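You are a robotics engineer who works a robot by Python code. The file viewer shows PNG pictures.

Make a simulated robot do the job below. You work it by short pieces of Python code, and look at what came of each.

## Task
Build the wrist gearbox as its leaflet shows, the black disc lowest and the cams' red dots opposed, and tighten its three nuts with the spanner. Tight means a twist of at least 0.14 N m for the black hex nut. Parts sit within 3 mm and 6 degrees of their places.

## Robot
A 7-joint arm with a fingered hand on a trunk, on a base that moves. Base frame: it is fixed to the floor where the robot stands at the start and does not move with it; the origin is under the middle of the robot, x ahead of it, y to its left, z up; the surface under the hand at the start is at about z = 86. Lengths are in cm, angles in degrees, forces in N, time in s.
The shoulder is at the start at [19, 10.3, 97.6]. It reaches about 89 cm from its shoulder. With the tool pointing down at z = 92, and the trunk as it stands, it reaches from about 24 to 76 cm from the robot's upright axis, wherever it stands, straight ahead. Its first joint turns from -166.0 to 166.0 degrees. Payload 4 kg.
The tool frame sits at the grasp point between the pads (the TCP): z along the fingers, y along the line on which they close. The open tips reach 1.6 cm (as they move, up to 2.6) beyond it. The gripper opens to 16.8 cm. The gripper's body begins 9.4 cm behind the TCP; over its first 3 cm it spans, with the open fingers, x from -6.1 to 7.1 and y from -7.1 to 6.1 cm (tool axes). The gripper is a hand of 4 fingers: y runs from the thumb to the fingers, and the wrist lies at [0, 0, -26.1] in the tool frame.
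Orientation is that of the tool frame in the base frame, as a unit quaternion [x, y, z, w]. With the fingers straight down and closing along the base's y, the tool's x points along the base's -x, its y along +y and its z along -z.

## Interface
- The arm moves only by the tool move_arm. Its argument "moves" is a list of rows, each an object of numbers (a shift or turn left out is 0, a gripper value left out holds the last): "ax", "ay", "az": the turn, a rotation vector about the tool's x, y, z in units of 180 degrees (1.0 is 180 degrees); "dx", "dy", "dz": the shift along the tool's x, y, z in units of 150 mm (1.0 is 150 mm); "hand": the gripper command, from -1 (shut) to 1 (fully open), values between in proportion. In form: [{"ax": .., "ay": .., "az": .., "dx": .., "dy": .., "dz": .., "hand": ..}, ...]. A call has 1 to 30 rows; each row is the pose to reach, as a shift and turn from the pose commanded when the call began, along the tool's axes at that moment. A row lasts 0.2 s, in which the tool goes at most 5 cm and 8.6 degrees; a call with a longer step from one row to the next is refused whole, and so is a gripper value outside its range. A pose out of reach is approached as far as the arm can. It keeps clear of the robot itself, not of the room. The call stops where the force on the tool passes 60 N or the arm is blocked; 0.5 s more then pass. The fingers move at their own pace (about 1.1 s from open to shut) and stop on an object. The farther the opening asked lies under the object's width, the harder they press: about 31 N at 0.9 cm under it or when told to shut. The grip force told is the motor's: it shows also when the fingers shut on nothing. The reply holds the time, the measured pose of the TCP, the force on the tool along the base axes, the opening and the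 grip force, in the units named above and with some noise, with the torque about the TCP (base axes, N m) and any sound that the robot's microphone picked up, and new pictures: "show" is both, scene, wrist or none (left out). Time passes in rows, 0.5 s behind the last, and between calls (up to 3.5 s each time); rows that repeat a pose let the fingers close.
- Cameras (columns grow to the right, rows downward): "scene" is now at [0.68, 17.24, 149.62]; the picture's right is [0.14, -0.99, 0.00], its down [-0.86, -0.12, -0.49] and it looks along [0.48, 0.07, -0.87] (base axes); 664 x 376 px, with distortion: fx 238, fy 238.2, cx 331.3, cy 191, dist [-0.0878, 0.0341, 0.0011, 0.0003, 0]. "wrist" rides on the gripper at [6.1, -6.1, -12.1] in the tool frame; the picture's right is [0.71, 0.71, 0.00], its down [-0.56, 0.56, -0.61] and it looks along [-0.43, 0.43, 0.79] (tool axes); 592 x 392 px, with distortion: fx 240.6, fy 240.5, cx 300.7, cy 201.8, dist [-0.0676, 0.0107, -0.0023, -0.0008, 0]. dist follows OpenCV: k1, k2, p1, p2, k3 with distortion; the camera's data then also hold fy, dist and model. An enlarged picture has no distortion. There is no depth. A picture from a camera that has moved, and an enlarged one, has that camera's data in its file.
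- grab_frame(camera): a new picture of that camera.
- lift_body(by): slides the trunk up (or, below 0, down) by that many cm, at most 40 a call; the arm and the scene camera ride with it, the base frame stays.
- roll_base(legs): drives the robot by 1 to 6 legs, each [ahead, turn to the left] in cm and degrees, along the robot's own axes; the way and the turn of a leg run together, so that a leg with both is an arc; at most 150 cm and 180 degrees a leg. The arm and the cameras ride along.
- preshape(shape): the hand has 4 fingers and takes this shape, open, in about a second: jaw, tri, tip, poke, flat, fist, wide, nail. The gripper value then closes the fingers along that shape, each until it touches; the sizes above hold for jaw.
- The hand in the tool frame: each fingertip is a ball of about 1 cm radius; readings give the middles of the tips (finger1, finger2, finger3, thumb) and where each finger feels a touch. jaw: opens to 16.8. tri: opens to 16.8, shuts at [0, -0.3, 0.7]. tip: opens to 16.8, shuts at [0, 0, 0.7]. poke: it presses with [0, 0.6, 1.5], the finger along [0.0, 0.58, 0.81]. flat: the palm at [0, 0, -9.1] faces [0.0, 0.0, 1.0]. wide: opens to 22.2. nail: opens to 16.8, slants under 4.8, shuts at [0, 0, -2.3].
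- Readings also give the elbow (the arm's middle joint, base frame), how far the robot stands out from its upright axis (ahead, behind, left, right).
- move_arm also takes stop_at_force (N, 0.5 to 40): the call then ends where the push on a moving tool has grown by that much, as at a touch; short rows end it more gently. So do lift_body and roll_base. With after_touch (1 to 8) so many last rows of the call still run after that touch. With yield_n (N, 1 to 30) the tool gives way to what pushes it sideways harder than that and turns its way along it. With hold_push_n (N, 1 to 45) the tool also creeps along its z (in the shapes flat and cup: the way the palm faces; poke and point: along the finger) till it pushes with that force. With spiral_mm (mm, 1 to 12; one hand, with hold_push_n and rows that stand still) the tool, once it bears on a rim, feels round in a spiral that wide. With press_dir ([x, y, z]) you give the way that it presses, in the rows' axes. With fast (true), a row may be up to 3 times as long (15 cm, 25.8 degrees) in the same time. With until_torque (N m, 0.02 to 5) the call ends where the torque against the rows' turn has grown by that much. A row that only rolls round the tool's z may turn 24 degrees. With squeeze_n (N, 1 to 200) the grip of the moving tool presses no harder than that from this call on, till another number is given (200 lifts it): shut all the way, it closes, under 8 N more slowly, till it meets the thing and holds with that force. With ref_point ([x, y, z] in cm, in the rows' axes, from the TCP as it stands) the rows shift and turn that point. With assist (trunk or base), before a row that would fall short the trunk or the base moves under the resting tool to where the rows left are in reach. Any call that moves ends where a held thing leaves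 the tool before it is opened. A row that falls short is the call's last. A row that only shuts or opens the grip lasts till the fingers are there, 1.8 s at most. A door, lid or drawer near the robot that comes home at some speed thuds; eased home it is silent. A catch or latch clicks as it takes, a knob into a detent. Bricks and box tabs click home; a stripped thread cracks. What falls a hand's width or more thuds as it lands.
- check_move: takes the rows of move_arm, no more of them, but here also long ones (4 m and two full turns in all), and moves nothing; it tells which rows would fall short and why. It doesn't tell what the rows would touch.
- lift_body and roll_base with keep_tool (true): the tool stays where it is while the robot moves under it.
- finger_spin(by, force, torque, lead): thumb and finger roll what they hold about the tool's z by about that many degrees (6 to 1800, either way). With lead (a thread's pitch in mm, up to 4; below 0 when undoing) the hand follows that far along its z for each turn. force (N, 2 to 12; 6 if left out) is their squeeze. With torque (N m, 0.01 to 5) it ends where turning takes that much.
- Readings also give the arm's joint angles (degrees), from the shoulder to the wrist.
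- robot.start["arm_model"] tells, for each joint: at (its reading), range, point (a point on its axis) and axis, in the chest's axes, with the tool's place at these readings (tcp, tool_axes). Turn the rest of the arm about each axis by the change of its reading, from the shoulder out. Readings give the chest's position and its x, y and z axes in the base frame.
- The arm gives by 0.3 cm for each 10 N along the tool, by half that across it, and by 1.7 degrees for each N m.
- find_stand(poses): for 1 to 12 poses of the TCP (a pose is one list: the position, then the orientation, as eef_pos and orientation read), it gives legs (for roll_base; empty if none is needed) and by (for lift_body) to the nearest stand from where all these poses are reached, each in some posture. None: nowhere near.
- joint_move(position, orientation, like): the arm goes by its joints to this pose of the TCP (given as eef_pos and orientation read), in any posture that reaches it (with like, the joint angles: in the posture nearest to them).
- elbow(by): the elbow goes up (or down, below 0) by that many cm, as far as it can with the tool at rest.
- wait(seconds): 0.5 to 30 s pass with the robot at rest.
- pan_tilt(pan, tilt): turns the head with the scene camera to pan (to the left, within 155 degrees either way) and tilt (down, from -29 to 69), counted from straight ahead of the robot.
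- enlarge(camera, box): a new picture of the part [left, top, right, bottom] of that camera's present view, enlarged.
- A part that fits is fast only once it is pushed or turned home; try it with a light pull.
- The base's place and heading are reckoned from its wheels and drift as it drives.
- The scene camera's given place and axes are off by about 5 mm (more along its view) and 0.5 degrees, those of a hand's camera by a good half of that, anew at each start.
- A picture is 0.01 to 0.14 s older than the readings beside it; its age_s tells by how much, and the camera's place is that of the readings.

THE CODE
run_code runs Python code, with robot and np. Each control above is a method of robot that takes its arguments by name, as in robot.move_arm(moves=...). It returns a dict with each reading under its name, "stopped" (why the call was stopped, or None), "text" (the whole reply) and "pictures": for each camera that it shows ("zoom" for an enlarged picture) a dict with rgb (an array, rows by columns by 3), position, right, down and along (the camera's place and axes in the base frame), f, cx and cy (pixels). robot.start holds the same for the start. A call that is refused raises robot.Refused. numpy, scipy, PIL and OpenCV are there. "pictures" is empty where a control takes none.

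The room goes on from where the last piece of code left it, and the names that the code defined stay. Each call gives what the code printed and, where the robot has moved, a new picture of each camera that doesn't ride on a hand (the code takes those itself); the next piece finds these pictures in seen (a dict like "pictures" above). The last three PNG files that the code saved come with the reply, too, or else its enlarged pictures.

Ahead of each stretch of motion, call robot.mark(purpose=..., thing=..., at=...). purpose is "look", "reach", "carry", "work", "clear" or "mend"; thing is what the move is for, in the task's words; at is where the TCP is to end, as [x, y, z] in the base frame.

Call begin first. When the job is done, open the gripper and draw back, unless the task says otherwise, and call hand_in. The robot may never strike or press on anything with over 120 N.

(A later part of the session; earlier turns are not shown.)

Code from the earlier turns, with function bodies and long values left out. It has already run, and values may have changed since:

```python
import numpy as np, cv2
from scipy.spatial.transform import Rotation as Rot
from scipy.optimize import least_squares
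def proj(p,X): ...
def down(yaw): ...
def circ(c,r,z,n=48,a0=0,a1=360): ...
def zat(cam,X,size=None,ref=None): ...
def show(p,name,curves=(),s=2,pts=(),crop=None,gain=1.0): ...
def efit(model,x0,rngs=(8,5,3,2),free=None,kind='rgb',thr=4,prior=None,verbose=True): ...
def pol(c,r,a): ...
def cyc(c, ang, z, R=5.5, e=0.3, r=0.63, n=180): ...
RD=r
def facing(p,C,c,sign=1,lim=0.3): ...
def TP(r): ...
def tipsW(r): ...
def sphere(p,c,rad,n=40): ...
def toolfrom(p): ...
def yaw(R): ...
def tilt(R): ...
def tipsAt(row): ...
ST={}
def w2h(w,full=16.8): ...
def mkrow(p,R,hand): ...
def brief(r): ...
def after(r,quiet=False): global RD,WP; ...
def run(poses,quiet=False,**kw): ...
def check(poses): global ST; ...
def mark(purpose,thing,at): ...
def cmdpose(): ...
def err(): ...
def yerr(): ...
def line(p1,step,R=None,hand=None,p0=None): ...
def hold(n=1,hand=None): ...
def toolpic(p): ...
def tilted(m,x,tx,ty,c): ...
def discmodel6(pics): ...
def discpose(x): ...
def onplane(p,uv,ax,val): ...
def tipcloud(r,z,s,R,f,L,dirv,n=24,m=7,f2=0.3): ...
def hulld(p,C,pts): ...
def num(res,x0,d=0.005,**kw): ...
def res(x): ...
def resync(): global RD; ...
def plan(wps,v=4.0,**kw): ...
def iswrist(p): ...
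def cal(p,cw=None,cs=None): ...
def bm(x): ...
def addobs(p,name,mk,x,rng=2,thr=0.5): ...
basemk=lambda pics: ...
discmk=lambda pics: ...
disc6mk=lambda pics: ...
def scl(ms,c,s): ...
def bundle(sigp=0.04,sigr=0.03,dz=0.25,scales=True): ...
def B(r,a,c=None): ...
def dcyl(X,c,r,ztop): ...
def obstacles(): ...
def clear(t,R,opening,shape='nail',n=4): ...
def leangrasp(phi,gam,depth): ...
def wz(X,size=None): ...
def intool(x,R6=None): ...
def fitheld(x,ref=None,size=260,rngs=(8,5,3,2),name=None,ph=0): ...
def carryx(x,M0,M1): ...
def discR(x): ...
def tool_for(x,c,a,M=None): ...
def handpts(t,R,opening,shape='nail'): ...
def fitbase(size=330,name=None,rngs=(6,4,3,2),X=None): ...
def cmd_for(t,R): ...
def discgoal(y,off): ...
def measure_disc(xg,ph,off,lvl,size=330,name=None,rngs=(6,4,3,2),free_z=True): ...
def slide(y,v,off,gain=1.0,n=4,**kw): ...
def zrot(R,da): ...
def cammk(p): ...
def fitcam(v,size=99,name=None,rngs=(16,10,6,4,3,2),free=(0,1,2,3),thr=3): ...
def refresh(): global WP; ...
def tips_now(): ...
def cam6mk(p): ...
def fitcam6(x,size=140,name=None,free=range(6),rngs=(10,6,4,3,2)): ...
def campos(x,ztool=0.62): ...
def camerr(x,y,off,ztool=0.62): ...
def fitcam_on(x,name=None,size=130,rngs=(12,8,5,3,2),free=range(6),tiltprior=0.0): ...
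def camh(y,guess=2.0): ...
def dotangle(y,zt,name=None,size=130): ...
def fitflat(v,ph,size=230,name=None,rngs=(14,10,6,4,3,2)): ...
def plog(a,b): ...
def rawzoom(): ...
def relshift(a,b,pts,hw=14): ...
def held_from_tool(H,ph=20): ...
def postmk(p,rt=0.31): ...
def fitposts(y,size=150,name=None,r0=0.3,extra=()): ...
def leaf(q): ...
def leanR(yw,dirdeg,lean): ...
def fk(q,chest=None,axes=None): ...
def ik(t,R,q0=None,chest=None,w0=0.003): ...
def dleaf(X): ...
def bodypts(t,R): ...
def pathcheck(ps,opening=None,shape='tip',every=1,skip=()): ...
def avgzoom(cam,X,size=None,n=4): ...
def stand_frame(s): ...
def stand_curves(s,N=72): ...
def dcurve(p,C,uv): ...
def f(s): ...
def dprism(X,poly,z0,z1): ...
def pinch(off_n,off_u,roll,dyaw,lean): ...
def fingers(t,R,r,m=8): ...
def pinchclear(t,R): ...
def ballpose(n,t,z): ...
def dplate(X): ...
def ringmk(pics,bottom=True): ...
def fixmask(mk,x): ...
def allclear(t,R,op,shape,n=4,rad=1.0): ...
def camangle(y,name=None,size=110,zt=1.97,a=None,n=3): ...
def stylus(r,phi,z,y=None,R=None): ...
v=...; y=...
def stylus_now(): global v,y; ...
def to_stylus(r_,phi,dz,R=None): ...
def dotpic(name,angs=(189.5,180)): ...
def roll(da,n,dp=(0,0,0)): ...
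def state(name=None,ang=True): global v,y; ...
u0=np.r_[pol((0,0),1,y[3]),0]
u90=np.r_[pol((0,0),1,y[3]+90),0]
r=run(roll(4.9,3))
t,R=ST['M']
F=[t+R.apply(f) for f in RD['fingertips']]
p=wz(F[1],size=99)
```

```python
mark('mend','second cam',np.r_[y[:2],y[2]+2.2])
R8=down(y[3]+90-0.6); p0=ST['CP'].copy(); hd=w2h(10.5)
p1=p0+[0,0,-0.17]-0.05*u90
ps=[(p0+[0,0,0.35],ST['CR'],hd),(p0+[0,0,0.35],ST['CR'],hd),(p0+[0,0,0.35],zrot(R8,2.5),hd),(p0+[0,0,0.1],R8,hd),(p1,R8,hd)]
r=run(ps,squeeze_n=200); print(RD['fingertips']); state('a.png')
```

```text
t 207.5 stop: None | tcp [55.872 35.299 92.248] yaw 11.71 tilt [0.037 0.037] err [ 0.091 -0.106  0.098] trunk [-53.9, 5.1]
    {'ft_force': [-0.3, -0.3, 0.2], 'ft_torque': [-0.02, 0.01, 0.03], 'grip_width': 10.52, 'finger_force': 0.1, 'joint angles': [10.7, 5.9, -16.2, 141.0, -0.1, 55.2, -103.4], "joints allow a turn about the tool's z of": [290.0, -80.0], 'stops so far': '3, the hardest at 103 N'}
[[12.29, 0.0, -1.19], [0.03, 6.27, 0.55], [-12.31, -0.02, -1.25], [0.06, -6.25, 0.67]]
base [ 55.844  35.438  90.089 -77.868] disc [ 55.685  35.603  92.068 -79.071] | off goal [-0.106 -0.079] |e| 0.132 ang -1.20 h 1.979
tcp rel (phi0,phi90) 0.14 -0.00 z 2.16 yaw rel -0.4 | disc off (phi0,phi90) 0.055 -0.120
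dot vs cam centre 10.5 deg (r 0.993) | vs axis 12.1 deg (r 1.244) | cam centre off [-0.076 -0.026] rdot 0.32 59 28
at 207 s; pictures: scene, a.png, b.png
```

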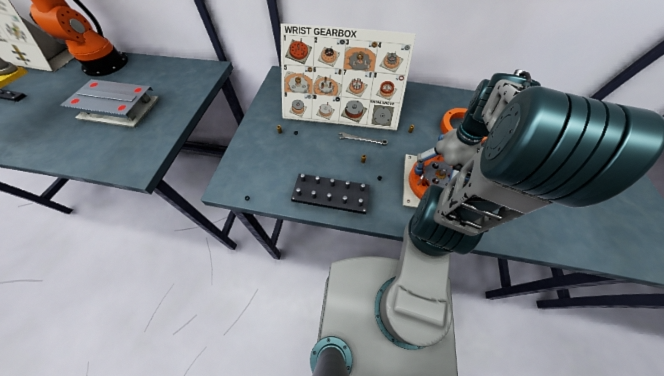

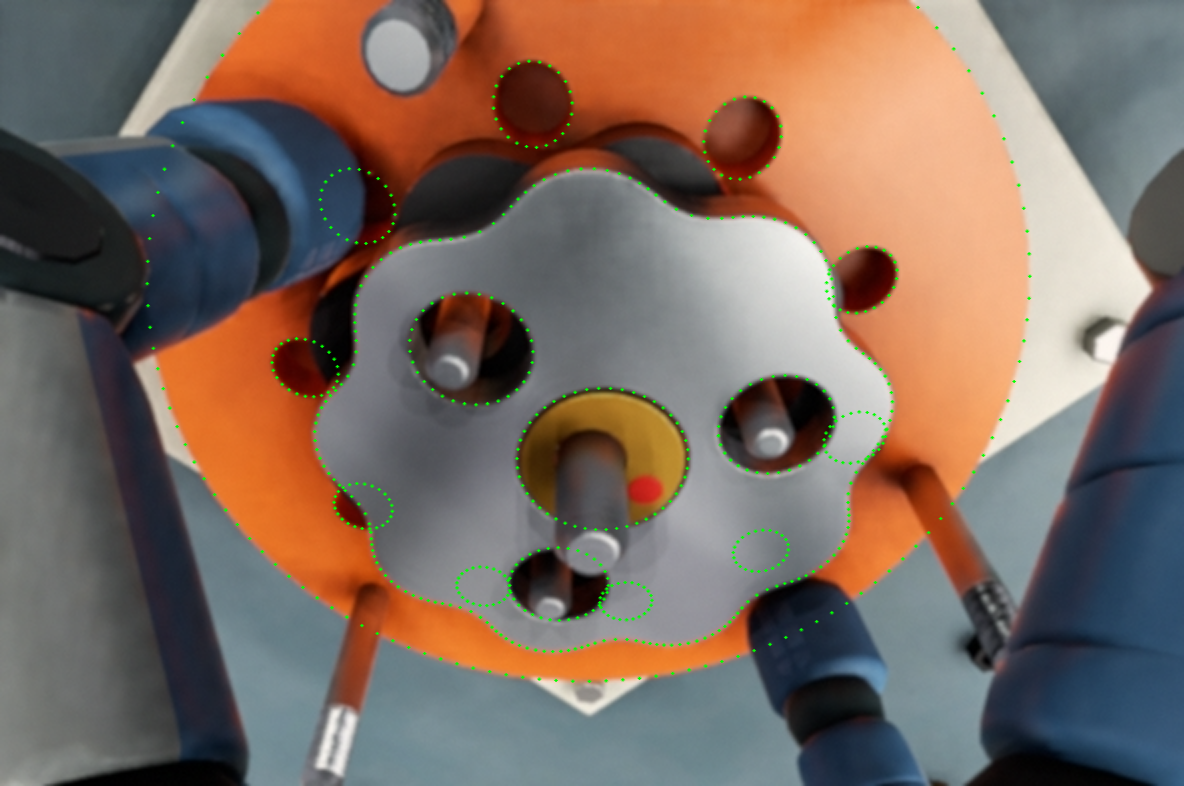

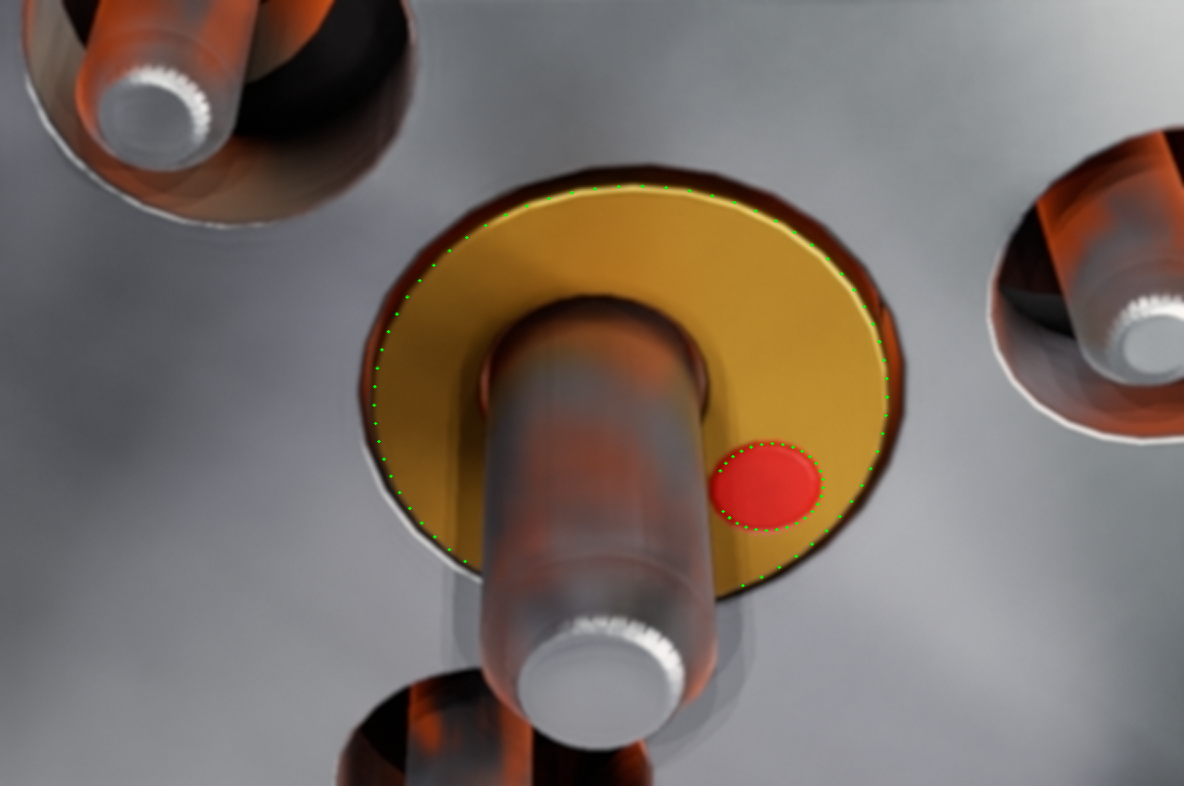

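```python
p1=ST['CP']-0.11*u90-0.08*u0; R8=zrot(ST['CR'],-0.9)
r=run([(p1,R8,w2h(10.5)),(p1,R8,w2h(9.1)),(p1,R8,w2h(9.1)),(p1,R8,w2h(9.1))]); print(RD['fingertips']); state('a.png')
```

```text
t 209.2 stop: None | tcp [55.384 35.313 92.353] yaw 11.06 tilt [-0.057 -0.259] err [-0.272 -0.148  0.203] trunk [-53.9, 5.1]
    {'ft_force': [-5.3, -0.3, 2.6], 'mean force': [-2.62, -0.89, 6.11], 'ft_torque': [0.04, -0.44, -0.01], 'grip_width': 9.05, 'finger_force': 0.6, 'joint angles': [10.3, 6.0, -17.1, 141.3, 0.5, 56.0, -102.8], "joints allow a turn about the tool's z of": [290.0, -80.0], 'stops so far': '3, the hardest at 103 N'}
[[11.3, 0.02, -0.42], [-0.04, 5.59, 0.69], [-11.5, -0.03, -0.48], [0.09, -5.4, 0.72]]
base [ 55.764  35.438  89.977 -77.854] disc [ 55.758  35.716  91.96  -72.553] | off goal [0.046 0.034] |e| 0.058 ang 5.30 h 1.983
tcp rel (phi0,phi90) 0.04 -0.40 z 2.38 yaw rel -1.1 | disc off (phi0,phi90) -0.024 0.053
dot vs cam centre 7.3 deg (r 0.993) | vs axis 5.2 deg (r 1.274) | cam centre off [0.005 0.036] rdot 0.32 60 26
at 209 s; pictures: scene, a.png, b.png
```

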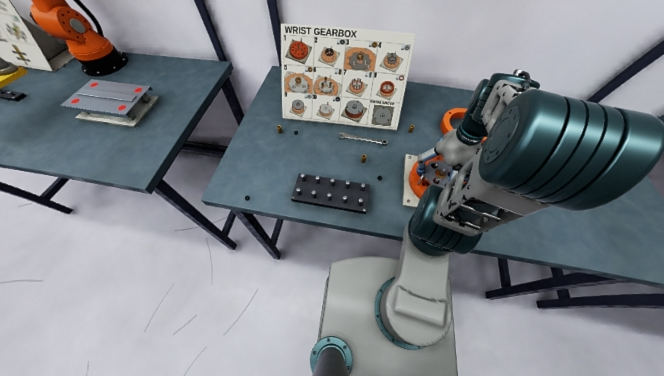

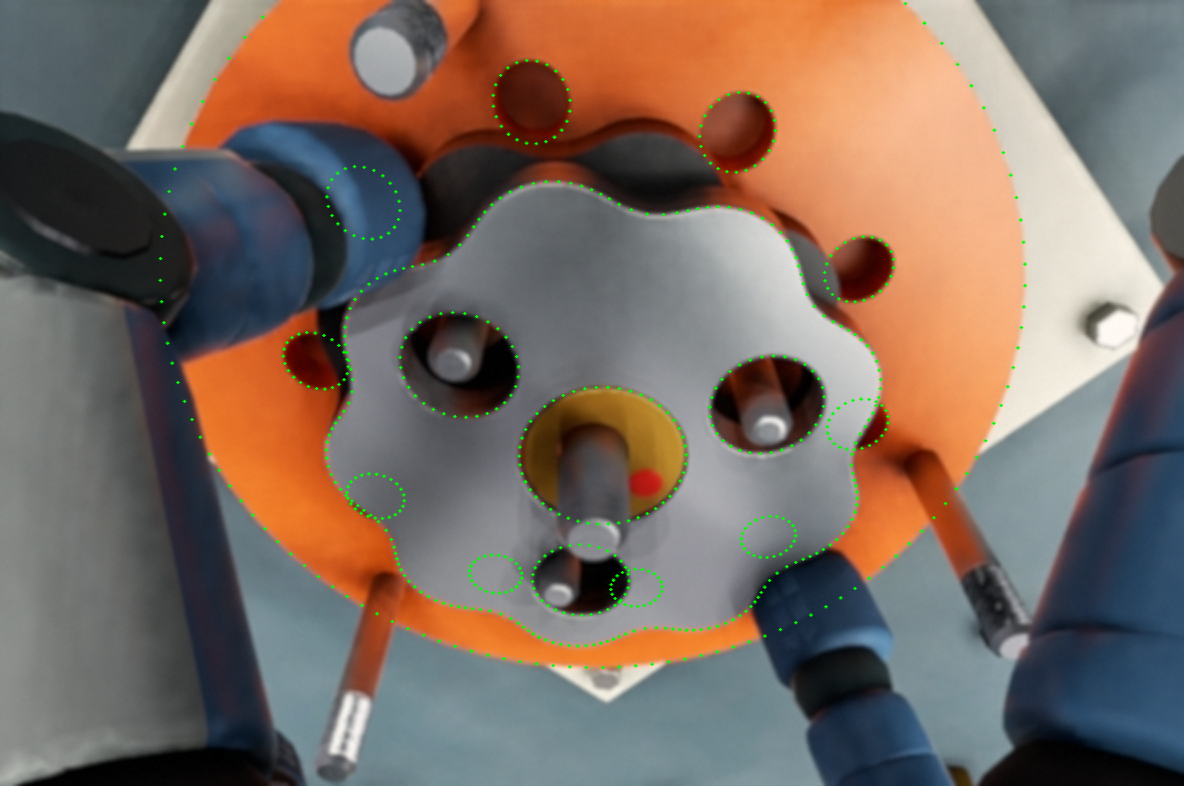

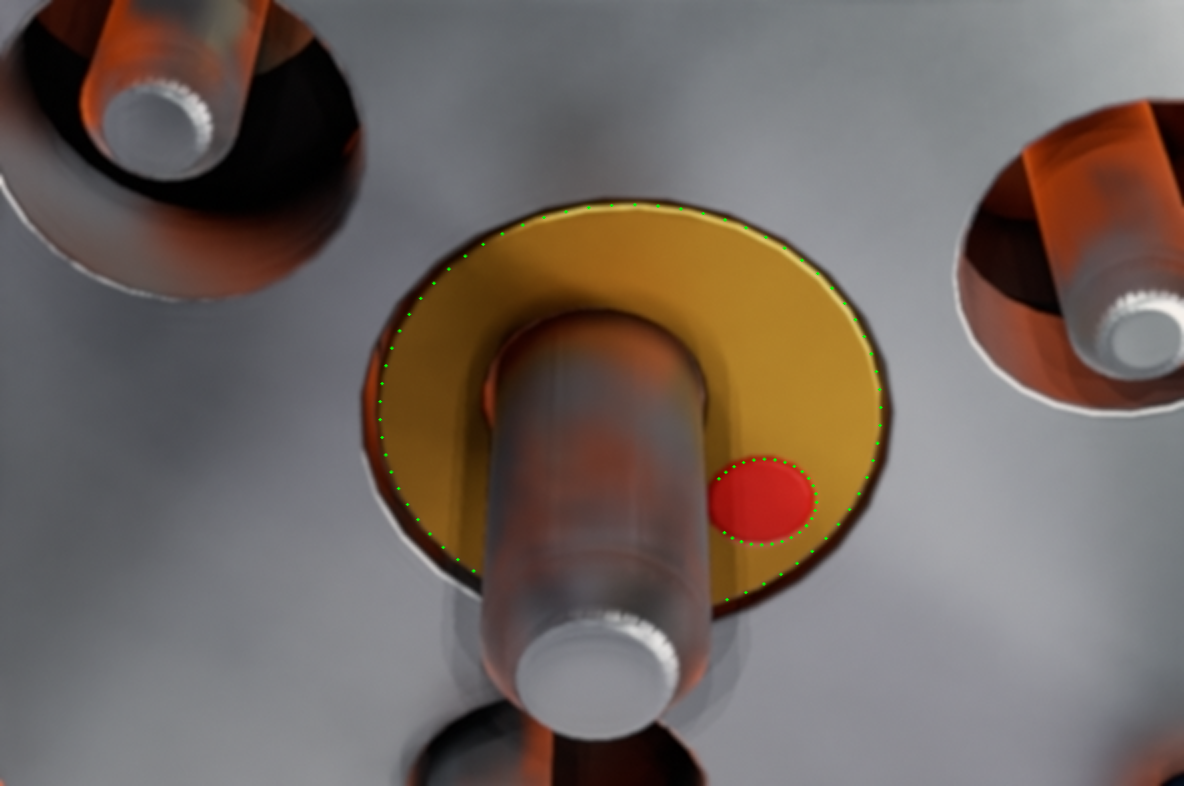

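```python
def orbit(da,n,dp=(0,0,0)):
    c=np.r_[y[:2]-err()[:2]*0.3,ST['CP'][2]]; R0_=ST['CR']; p0=ST['CP'].copy(); out=[]
    for i in range(n):
        D=Rot.from_euler('z',da*(i+1)/n,degrees=True); out.append((c+D.apply(p0+np.array(dp)*min(1,(i+1)/2)-c),D*R0_,None))
    return out
mark('work','second cam',ST['CP'])
r=run(orbit(-4.5,5,0.2*u0)); print(RD['fingertips']); v[3]-=5; state('a.png')
```

```text
t 210.7 stop: None | tcp [55.648 35.058 92.161] yaw 6.13 tilt [-0.22  0.01] err [-0.034 -0.219  0.011] trunk [-53.9, 5.1]
    {'ft_force': [0.1, -0.1, 1.3], 'ft_torque': [-0.01, -0.01, 0.02], 'grip_width': 9.09, 'finger_force': 2.8, 'touch': [None, [-0.03, 4.92, 0.59], None, [0.0, -4.86, 0.99]], 'joint angles': [10.0, 7.4, -16.3, 141.1, 0.1, 55.4, -98.7], "joints allow a turn about the tool's z of": [290.0, -90.0], 'stops so far': '3, the hardest at 103 N'}
[[12.19, 0.01, -1.1], [0.05, 5.48, 0.66], [-12.07, 0.02, -1.01], [-0.04, -5.39, 0.55]]
base [ 55.764  35.375  89.954 -77.902] disc [ 55.734  35.557  91.938 -78.496] | off goal [ 0.022 -0.062] |e| 0.066 ang -0.59 h 1.984
tcp rel (phi0,phi90) 0.29 -0.18 z 2.21 yaw rel -6.0 | disc off (phi0,phi90) 0.066 0.009
dot vs cam centre 2.2 deg (r 0.993) | vs axis 0.6 deg (r 1.239) | cam centre off [0.026 0.003] rdot 0.32 59 24
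at 211 s; pictures: scene, a.png, b.png
```

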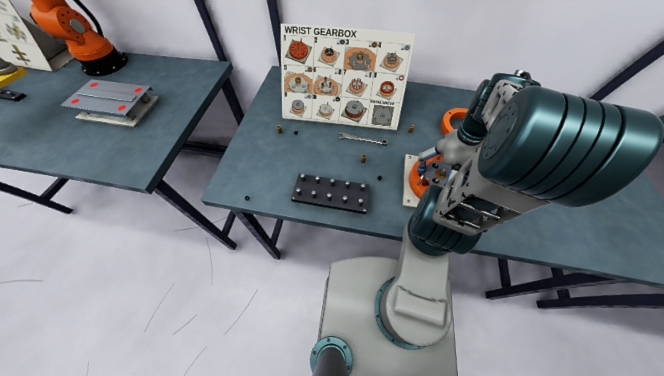

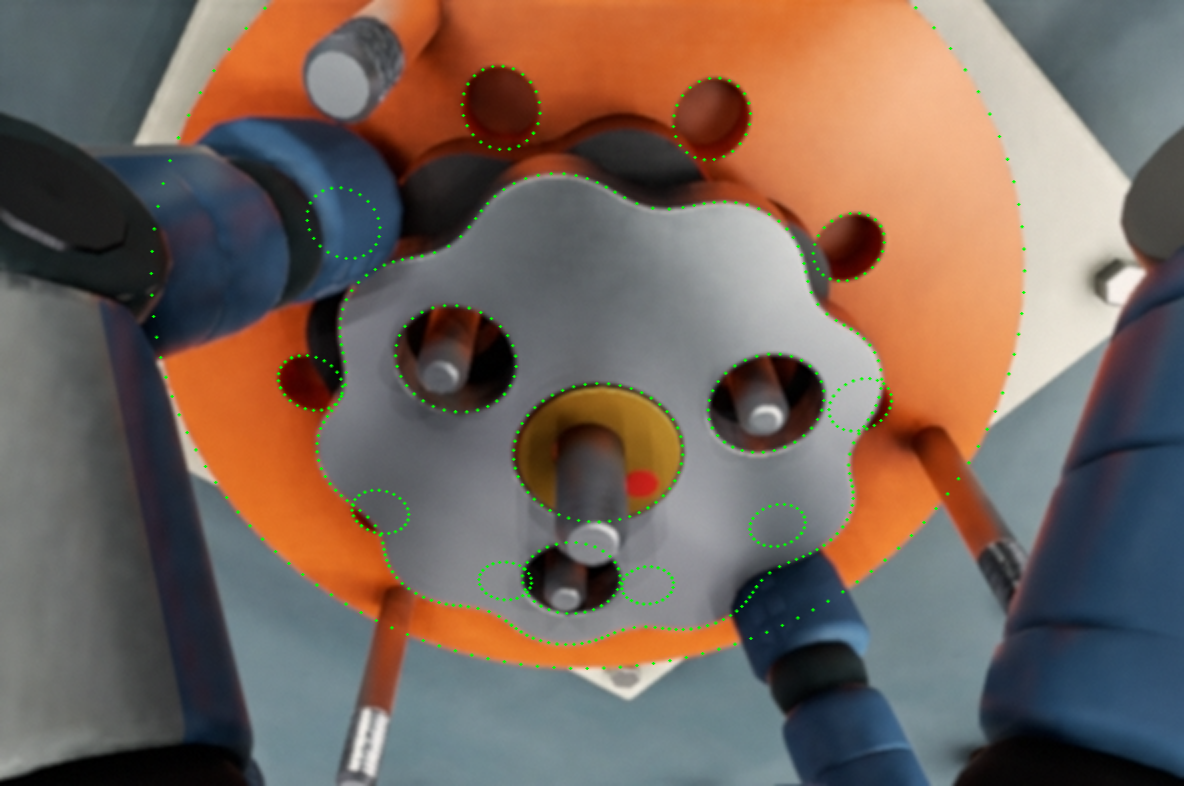

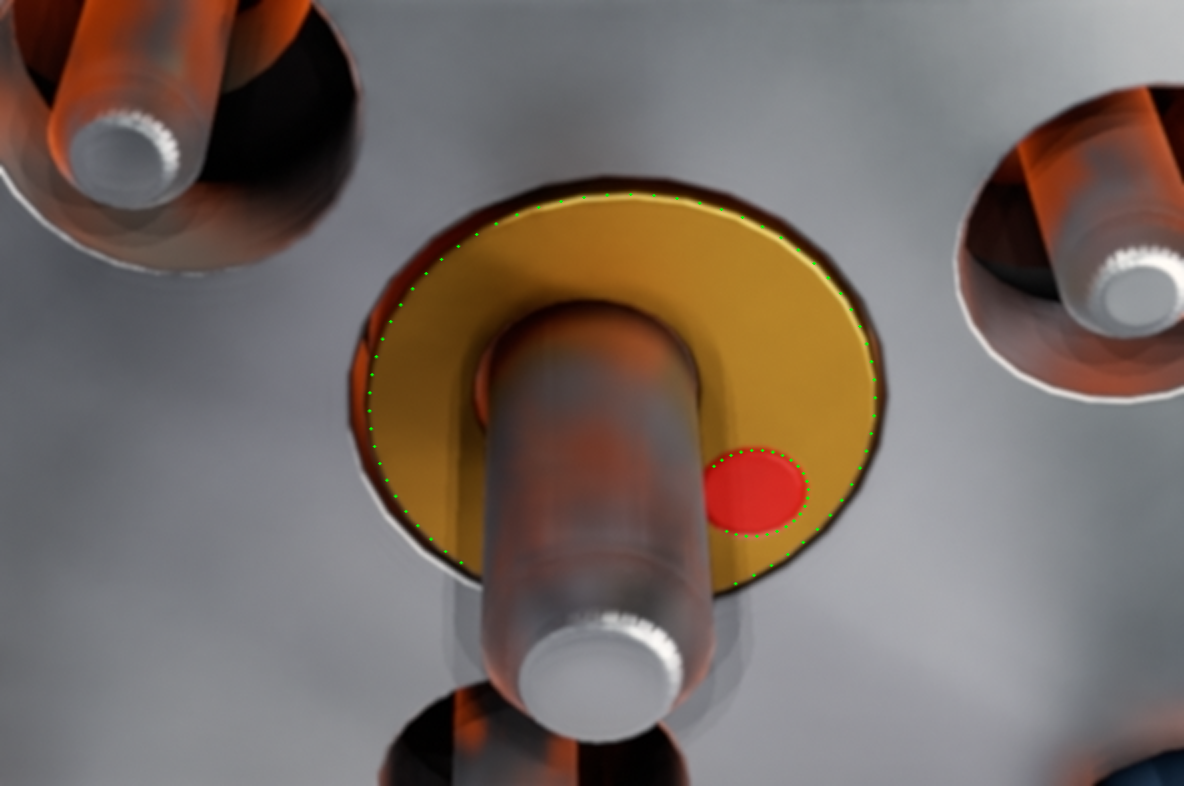

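```python
r=run(orbit(0.4,2,-0.14*u0)); print(RD['fingertips']); state('a.png')
```

```text
t 211.8 stop: None | tcp [55.529 35.195 92.449] yaw 6.75 tilt [ 0.089 -0.332] err [-0.123 -0.218  0.299] trunk [-53.9, 5.1]
    {'ft_force': [-1.8, -3.0, 18.5], 'ft_torque': [-0.48, 0.39, 0.24], 'grip_width': 8.85, 'finger_force': 0.5, 'joint angles': [9.7, 7.1, -16.9, 141.3, 0.5, 55.5, -98.9], "joints allow a turn about the tool's z of": [290.0, -90.0], 'stops so far': '3, the hardest at 103 N'}
[[12.12, -0.02, -0.99], [0.05, 5.48, 0.66], [-12.07, 0.02, -1.01], [0.04, -5.25, 0.6]]
base [ 55.849  35.468  90.116 -77.862] disc [ 55.85   35.755  92.1   -76.731] | off goal [0.054 0.042] |e| 0.068 ang 1.13 h 1.984
tcp rel (phi0,phi90) 0.20 -0.37 z 2.33 yaw rel -5.4 | disc off (phi0,phi90) -0.030 0.061
dot vs cam centre 2.1 deg (r 0.877) | vs axis 7.2 deg (r 1.135) | cam centre off [-0.107 -0.023] rdot 0.32 60 25
at 212 s; pictures: scene, a.png, b.png
```

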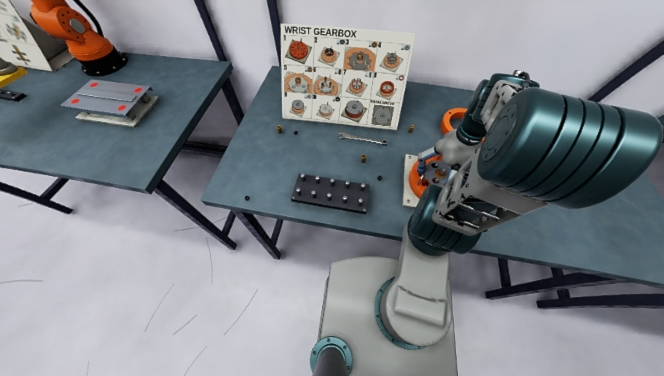

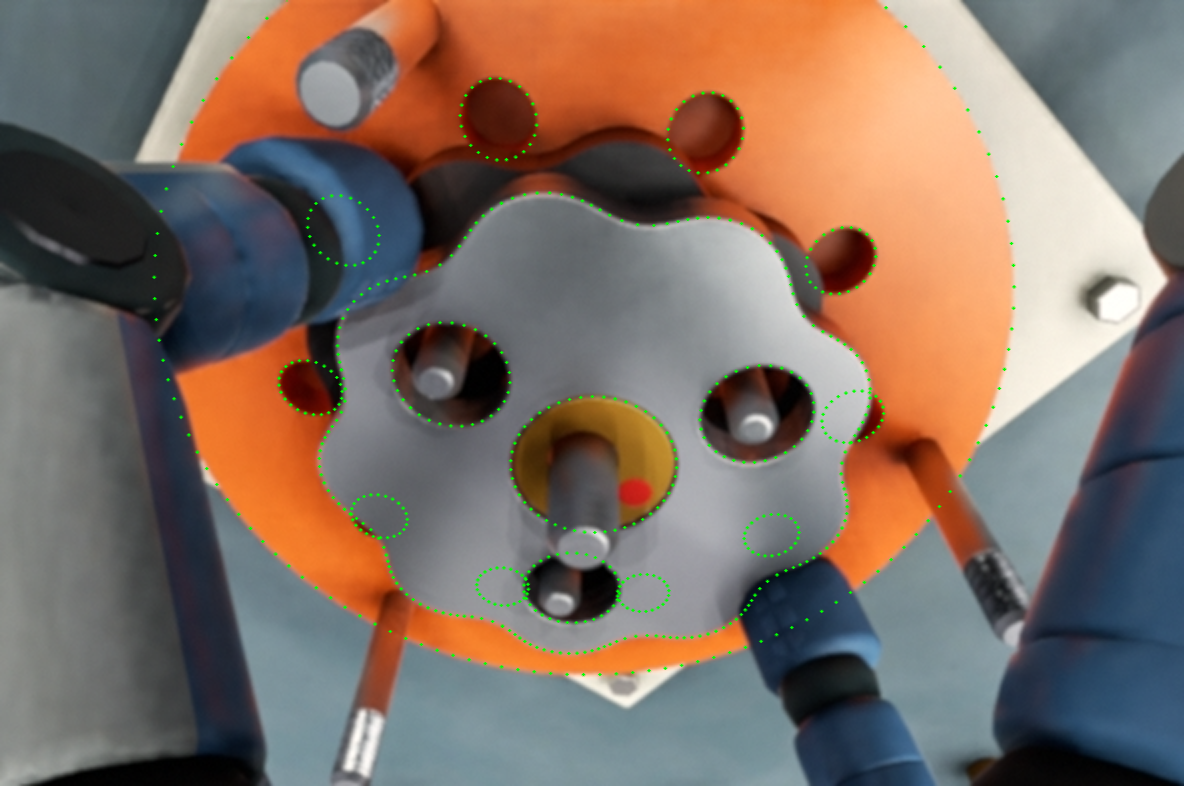

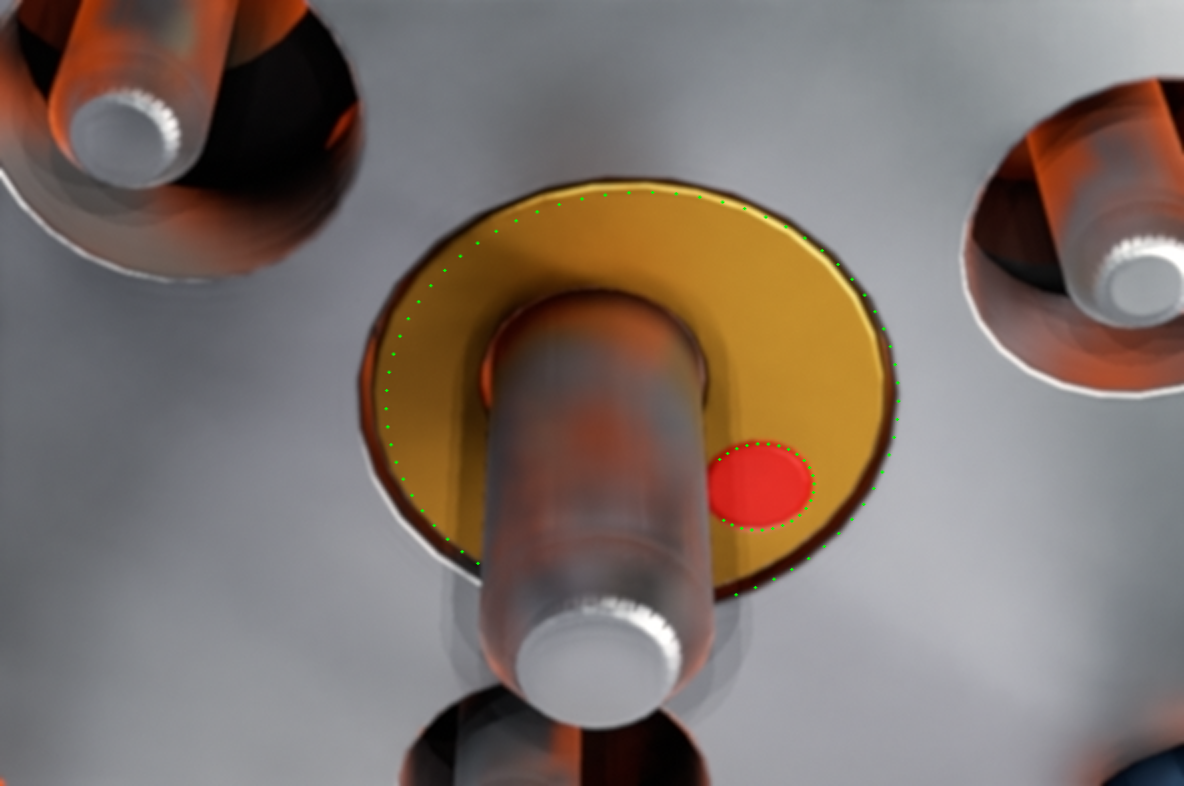

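```python
mark('clear','grey disc',ST['CP'])
r=run(hold(2,w2h(10.6))); print(RD['fingertips']); state('a.png')
def blackfit(name=None,size=330):
    p=wz(np.r_[y[:2],91],size=size); G=cv2.convexHull(proj(p,np.vstack([circ(y[:2],0.1,92)])).astype(np.float32))
    Gt=proj(p,cyc(v[:2],v[3]+20,v[2],5.5,0.25,0.62,360)).astype(np.float32); Gb=proj(p,cyc(v[:2],v[3]+20,v[2]-0.98,5.5,0.25,0.62,360)).astype(np.float32)
    t,R=ST['M']; H=[cv2.convexHull(proj(p,np.vstack([sphere(p,t+R.apply(f),1.3),sphere(p,t+R.apply(np.array(f)*[1.1,1.1,1]-[0,0,3]),1.4)])).astype(np.float32)) for f in RD['fingertips'][1::2]]
    x0=np.r_[discgoal(y,0.25),y[3]]; C=lambda x:cyc(x[:2],x[2],y[2]+1.0,5.5,0.25,0.675,360)
    m=np.array([all(cv2.pointPolygonTest(Q,(float(a),float(b)),True)<-1 for Q in [Gt,Gb]+H) for a,b in proj(p,C(x0))])
    x=efit(lambda x:[(p,C(x),True,m)],x0,rngs=(5,3,2),thr=2)
    u=pol((0,0),1,y[3]); w=pol((0,0),1,y[3]+90); e=x[:2]-discgoal(y,0.25); print('black off (phi0,phi90) %.3f %.3f ang %.2f'%(e@u,e@w,x[2]-y[3]),m.sum())
    if name: show(p,name,[C(x)[m]],gain=1.3)
    return x
xb=blackfit('c.png')
```

```text
t 213.6 stop: None | tcp [55.623 35.269 92.155] yaw 6.59 tilt [ 0.016 -0.053] err [-0.03  -0.144  0.005] trunk [-53.9, 5.1]
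    {'ft_force': [-0.9, 0.4, 0.4], 'mean force': [-0.04, -0.11, 0.21], 'ft_torque': [0.03, 0.0, 0.01], 'grip_width': 10.52, 'finger_force': 0.0, 'joint angles': [9.8, 7.2, -16.6, 141.3, 0.1, 55.3, -98.8], "joints allow a turn about the tool's z of": [290.0, -90.0], 'stops so far': '3, the hardest at 103 N'}
[[12.37, -0.02, -1.29], [0.02, 6.24, 0.75], [-12.31, 0.08, -1.32], [0.02, -6.29, 0.57]]
base [ 55.786  35.381  89.986 -77.815] disc [ 55.789  35.667  91.97  -76.836] | off goal [0.055 0.042] |e| 0.069 ang 0.98 h 1.984
tcp rel (phi0,phi90) 0.07 -0.18 z 2.17 yaw rel -5.6 | disc off (phi0,phi90) -0.029 0.063
dot vs cam centre 1.5 deg (r 0.991) | vs axis -0.3 deg (r 1.272) | cam centre off [0.025 0.038] rdot 0.32 60 25
fit n 109 med|r| 0.21 inl 0.95
black off (phi0,phi90) 0.076 -0.071 ang -4.21 114
at 214 s; pictures: scene, a.png, b.png, c.png
```

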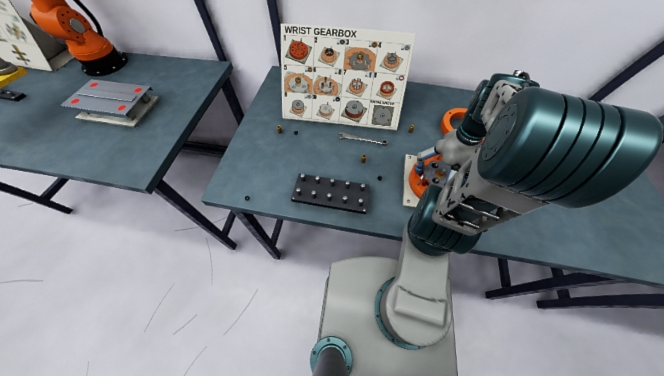

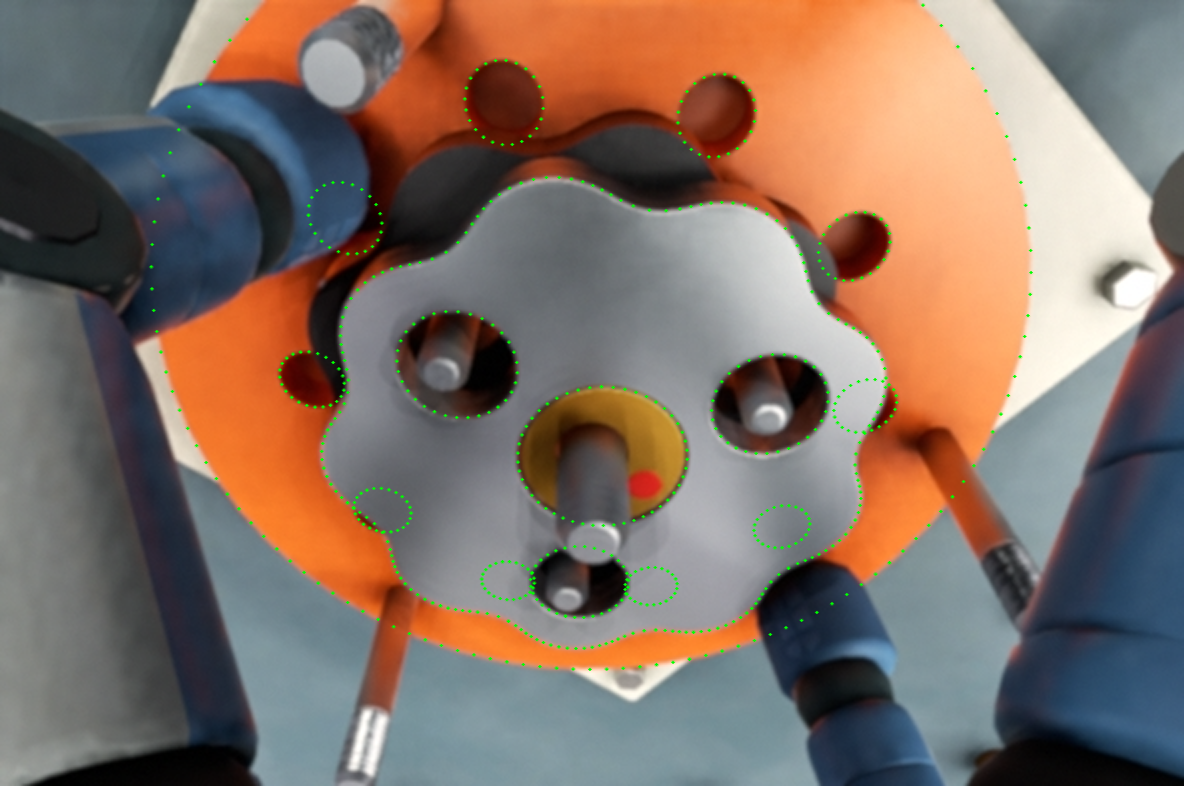

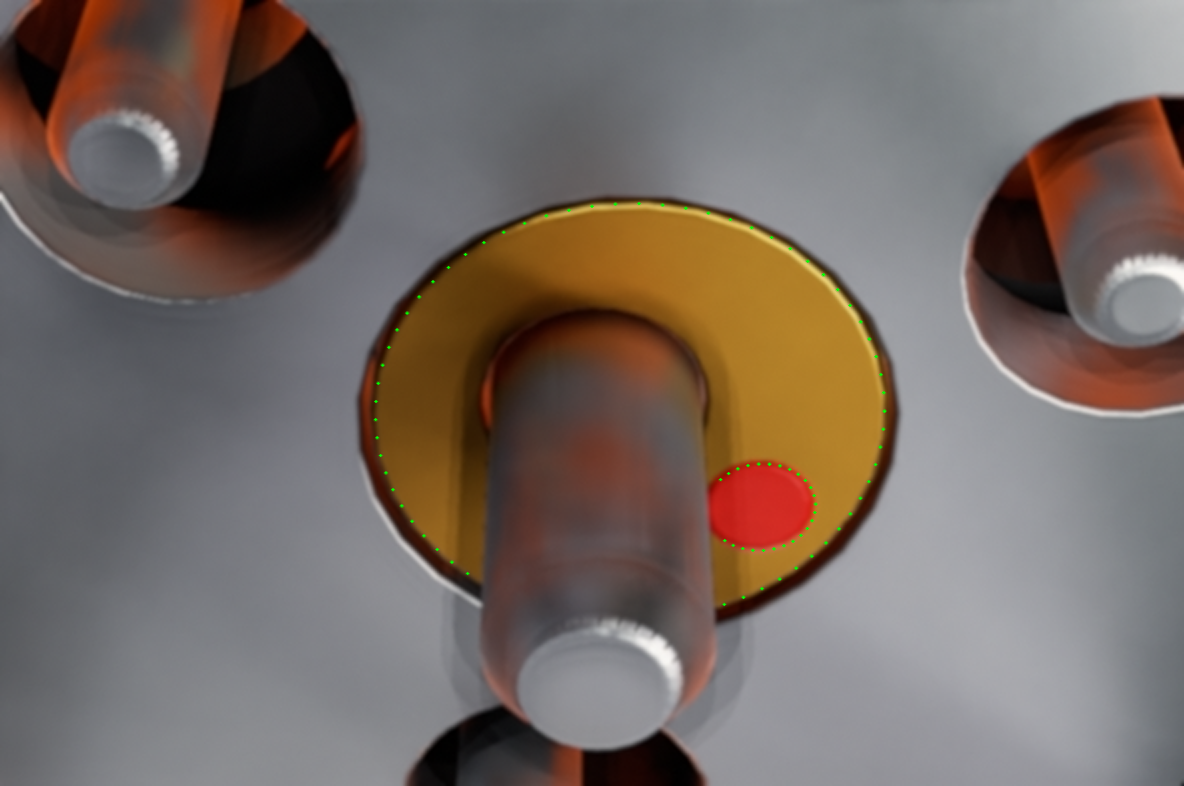

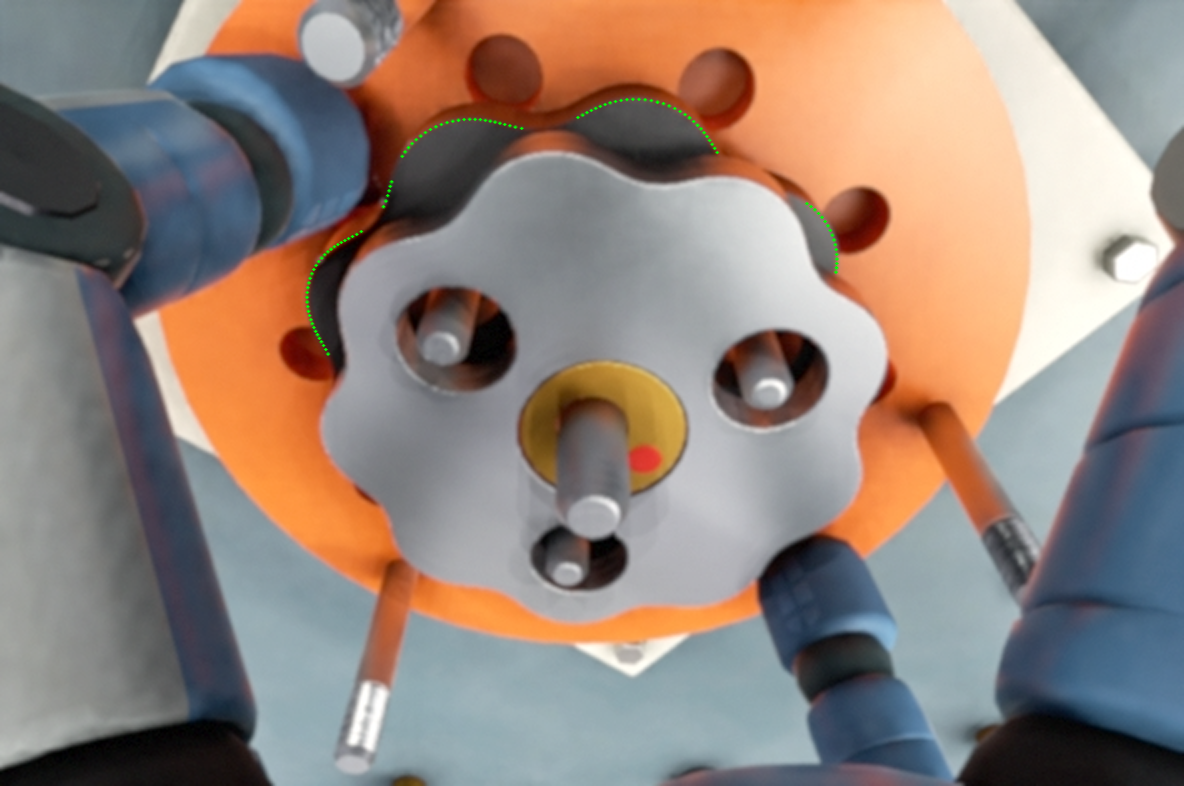

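```python
def prof(c,a,n=1440): return cyc(c,a,0,5.5,0.25,0.675,n)[:,:2]
def near(Pp,q):
    d=np.linalg.norm(Pp-q,axis=1); i=d.argmin(); nrm=(Pp[i]-q)/d[i]; return d[i],Pp[i],nrm
Bn=prof((0.17,0),0); Gn=prof((-0.31,0),20); Bc=prof((0.326,-0.071),-4.2); Gc=prof((-0.279,0.063),21)
for ph0 in(7,47,287):
    s=least_squares(lambda q:[near(Bn,q)[0]-0.72,near(Gn,q)[0]-0.84],pol((0,0),5.7,ph0)); q=s.x
    out=[]
    for Pp,c in((Bn,(0.17,0)),(Gn,(-0.31,0))):
        d,pt,nr=near(Pp,q); rr=pt-c; out.append('lever %.2f psi %.0f'%(rr[0]*nr[1]-rr[1]*nr[0],np.degrees(np.arctan2(nr[1],nr[0]))%360))
    print(ph0,'ball r %.2f phi %.1f'%(np.hypot(*q),np.degrees(np.arctan2(q[1],q[0]))%360),out,'now d black %.2f grey %.2f'%(near(Bc,q)[0],near(Gc,q)[0]))
for r_ in(5.6,5.7,5.8,5.9):
    print(r_,[(ph,round(near(Bc,pol((0,0),r_,ph))[0],2),round(near(Bn,pol((0,0),r_,ph))[0],2),round(near(Gn,pol((0,0),r_,ph))[0],2)) for ph in(-2,2,4,6,8,10)])
```

```text
7 ball r 5.59 phi 3.9 ['lever 2.22 psi 160', 'lever -0.67 psi 190'] now d black 0.39 grey 0.79
47 ball r 5.67 phi 46.2 ['lever 2.03 psi 206', 'lever -0.68 psi 231'] now d black 0.50 grey 0.76
287 ball r 5.60 phi 288.9 ['lever 2.03 psi 86', 'lever -1.88 psi 131'] now d black 0.52 grey 0.84
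5.6 [(-2, np.float64(0.63), np.float64(0.81), np.float64(0.84)), (2, np.float64(0.48), np.float64(0.81), np.float64(0.84)), (4, np.float64(0.4), np.float64(0.73), np.float64(0.86)), (6, np.float64(0.34), np.float64(0.65), np.float64(0.88)), (8, np.float64(0.29), np.float64(0.58), np.float64(0.91)), (10, np.float64(0.25), np.float64(0.51), np.float64(0.96))]
5.7 [(-2, np.float64(0.73), np.float64(0.9), np.float64(0.94)), (2, np.float64(0.57), np.float64(0.9), np.float64(0.94)), (4, np.float64(0.5), np.float64(0.82), np.float64(0.95)), (6, np.float64(0.44), np.float64(0.74), np.float64(0.98)), (8, np.float64(0.39), np.float64(0.67), np.float64(1.01)), (10, np.float64(0.35), np.float64(0.61), np.float64(1.05))]
5.8 [(-2, np.float64(0.82), np.float64(0.99), np.float64(1.04)), (2, np.float64(0.66), np.float64(0.99), np.float64(1.04)), (4, np.float64(0.59), np.float64(0.91), np.float64(1.05)), (6, np.float64(0.53), np.float64(0.84), np.float64(1.08)), (8, np.float64(0.48), np.float64(0.76), np.float64(1.11)), (10, np.float64(0.45), np.float64(0.7), np.float64(1.15))]
5.9 [(-2, np.float64(0.91), np.float64(1.09), np.float64(1.14)), (2, np.float64(0.75), np.float64(1.09), np.float64(1.14)), (4, np.float64(0.69), np.float64(1.01), np.float64(1.15)), (6, np.float64(0.63), np.float64(0.93), np.float64(1.18)), (8, np.float64(0.58), np.float64(0.86), np.float64(1.21)), (10, np.float64(0.55), np.float64(0.8), np.float64(1.25))]
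at 214 s; pictures: none, as the robot has not moved
```

```python
def thumb_at(r_,phi,z,rel,TH_=np.array([0,-6.98,0.65])):
    R=down(y[3]+90+rel); return np.r_[pol(y[:2],r_,y[3]+phi),y[2]+z]-R.apply(TH_)-err()*[0.7,0.7,0.7],R
def thumb_now():
    t,R=ST['M']; b=t+R.apply(RD['fingertips'][3]); d=b[:2]-y[:2]; print('thumb r %.2f phi %.1f z %.2f'%(np.hypot(*d),(np.degrees(np.arctan2(d[1],d[0]))-y[3]+180)%360-180,b[2]-y[2]),RD.get('touch'))
mark('mend','black disc',thumb_at(5.68,5,1.12,3)[0]); hd=w2h(12.0)
ps=[(ST['CP'].copy(),ST['CR'],hd)]+[thumb_at(*a)+(hd,) for a in((6.6,-5,1.4,-3),(6.2,-3,1.2,0),(5.9,-1.5,1.14,2),(5.8,0,1.12,3),(5.74,1.7,1.12,3),(5.7,3.4,1.12,3))]
r=run(ps); state(); thumb_now(); xb=blackfit('c.png')
```

```text
t 215.7 stop: None | tcp [55.478 36.491 91.852] yaw 14.83 tilt [-0.04 -0.27] err [-0.033 -0.236  0.099] trunk [-53.9, 5.1]
    {'ft_force': [-2.2, -0.6, 0.4], 'ft_torque': [-0.04, 0.01, -0.1], 'grip_width': 12.19, 'finger_force': 0.0, 'touch': [None, None, None, [-0.23, -6.47, 0.89]], 'joint angles': [9.3, 4.4, -16.5, 142.0, 0.5, 54.5, -104.0], "joints allow a turn about the tool's z of": [300.0, -80.0], 'stops so far': '3, the hardest at 103 N'}
base [ 55.767  35.394  90.016 -77.83 ] disc [ 55.774  35.695  91.993 -76.481] | off goal [0.06  0.057] |e| 0.082 ang 1.35 h 1.976
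tcp rel (phi0,phi90) -1.13 -0.05 z 1.84 yaw rel 2.7 | disc off (phi0,phi90) -0.043 0.070
dot vs cam centre 1.5 deg (r 0.995) | vs axis -0.3 deg (r 1.278) | cam centre off [0.025 0.039] rdot 0.33 59 24
thumb r 5.99 phi 3.5 z 1.19 [None, None, None, [-0.23, -6.47, 0.89]]
fit n 100 med|r| 0.26 inl 0.83
black off (phi0,phi90) 0.077 -0.056 ang -3.71 101
at 216 s; pictures: scene, b.png, c.png
```

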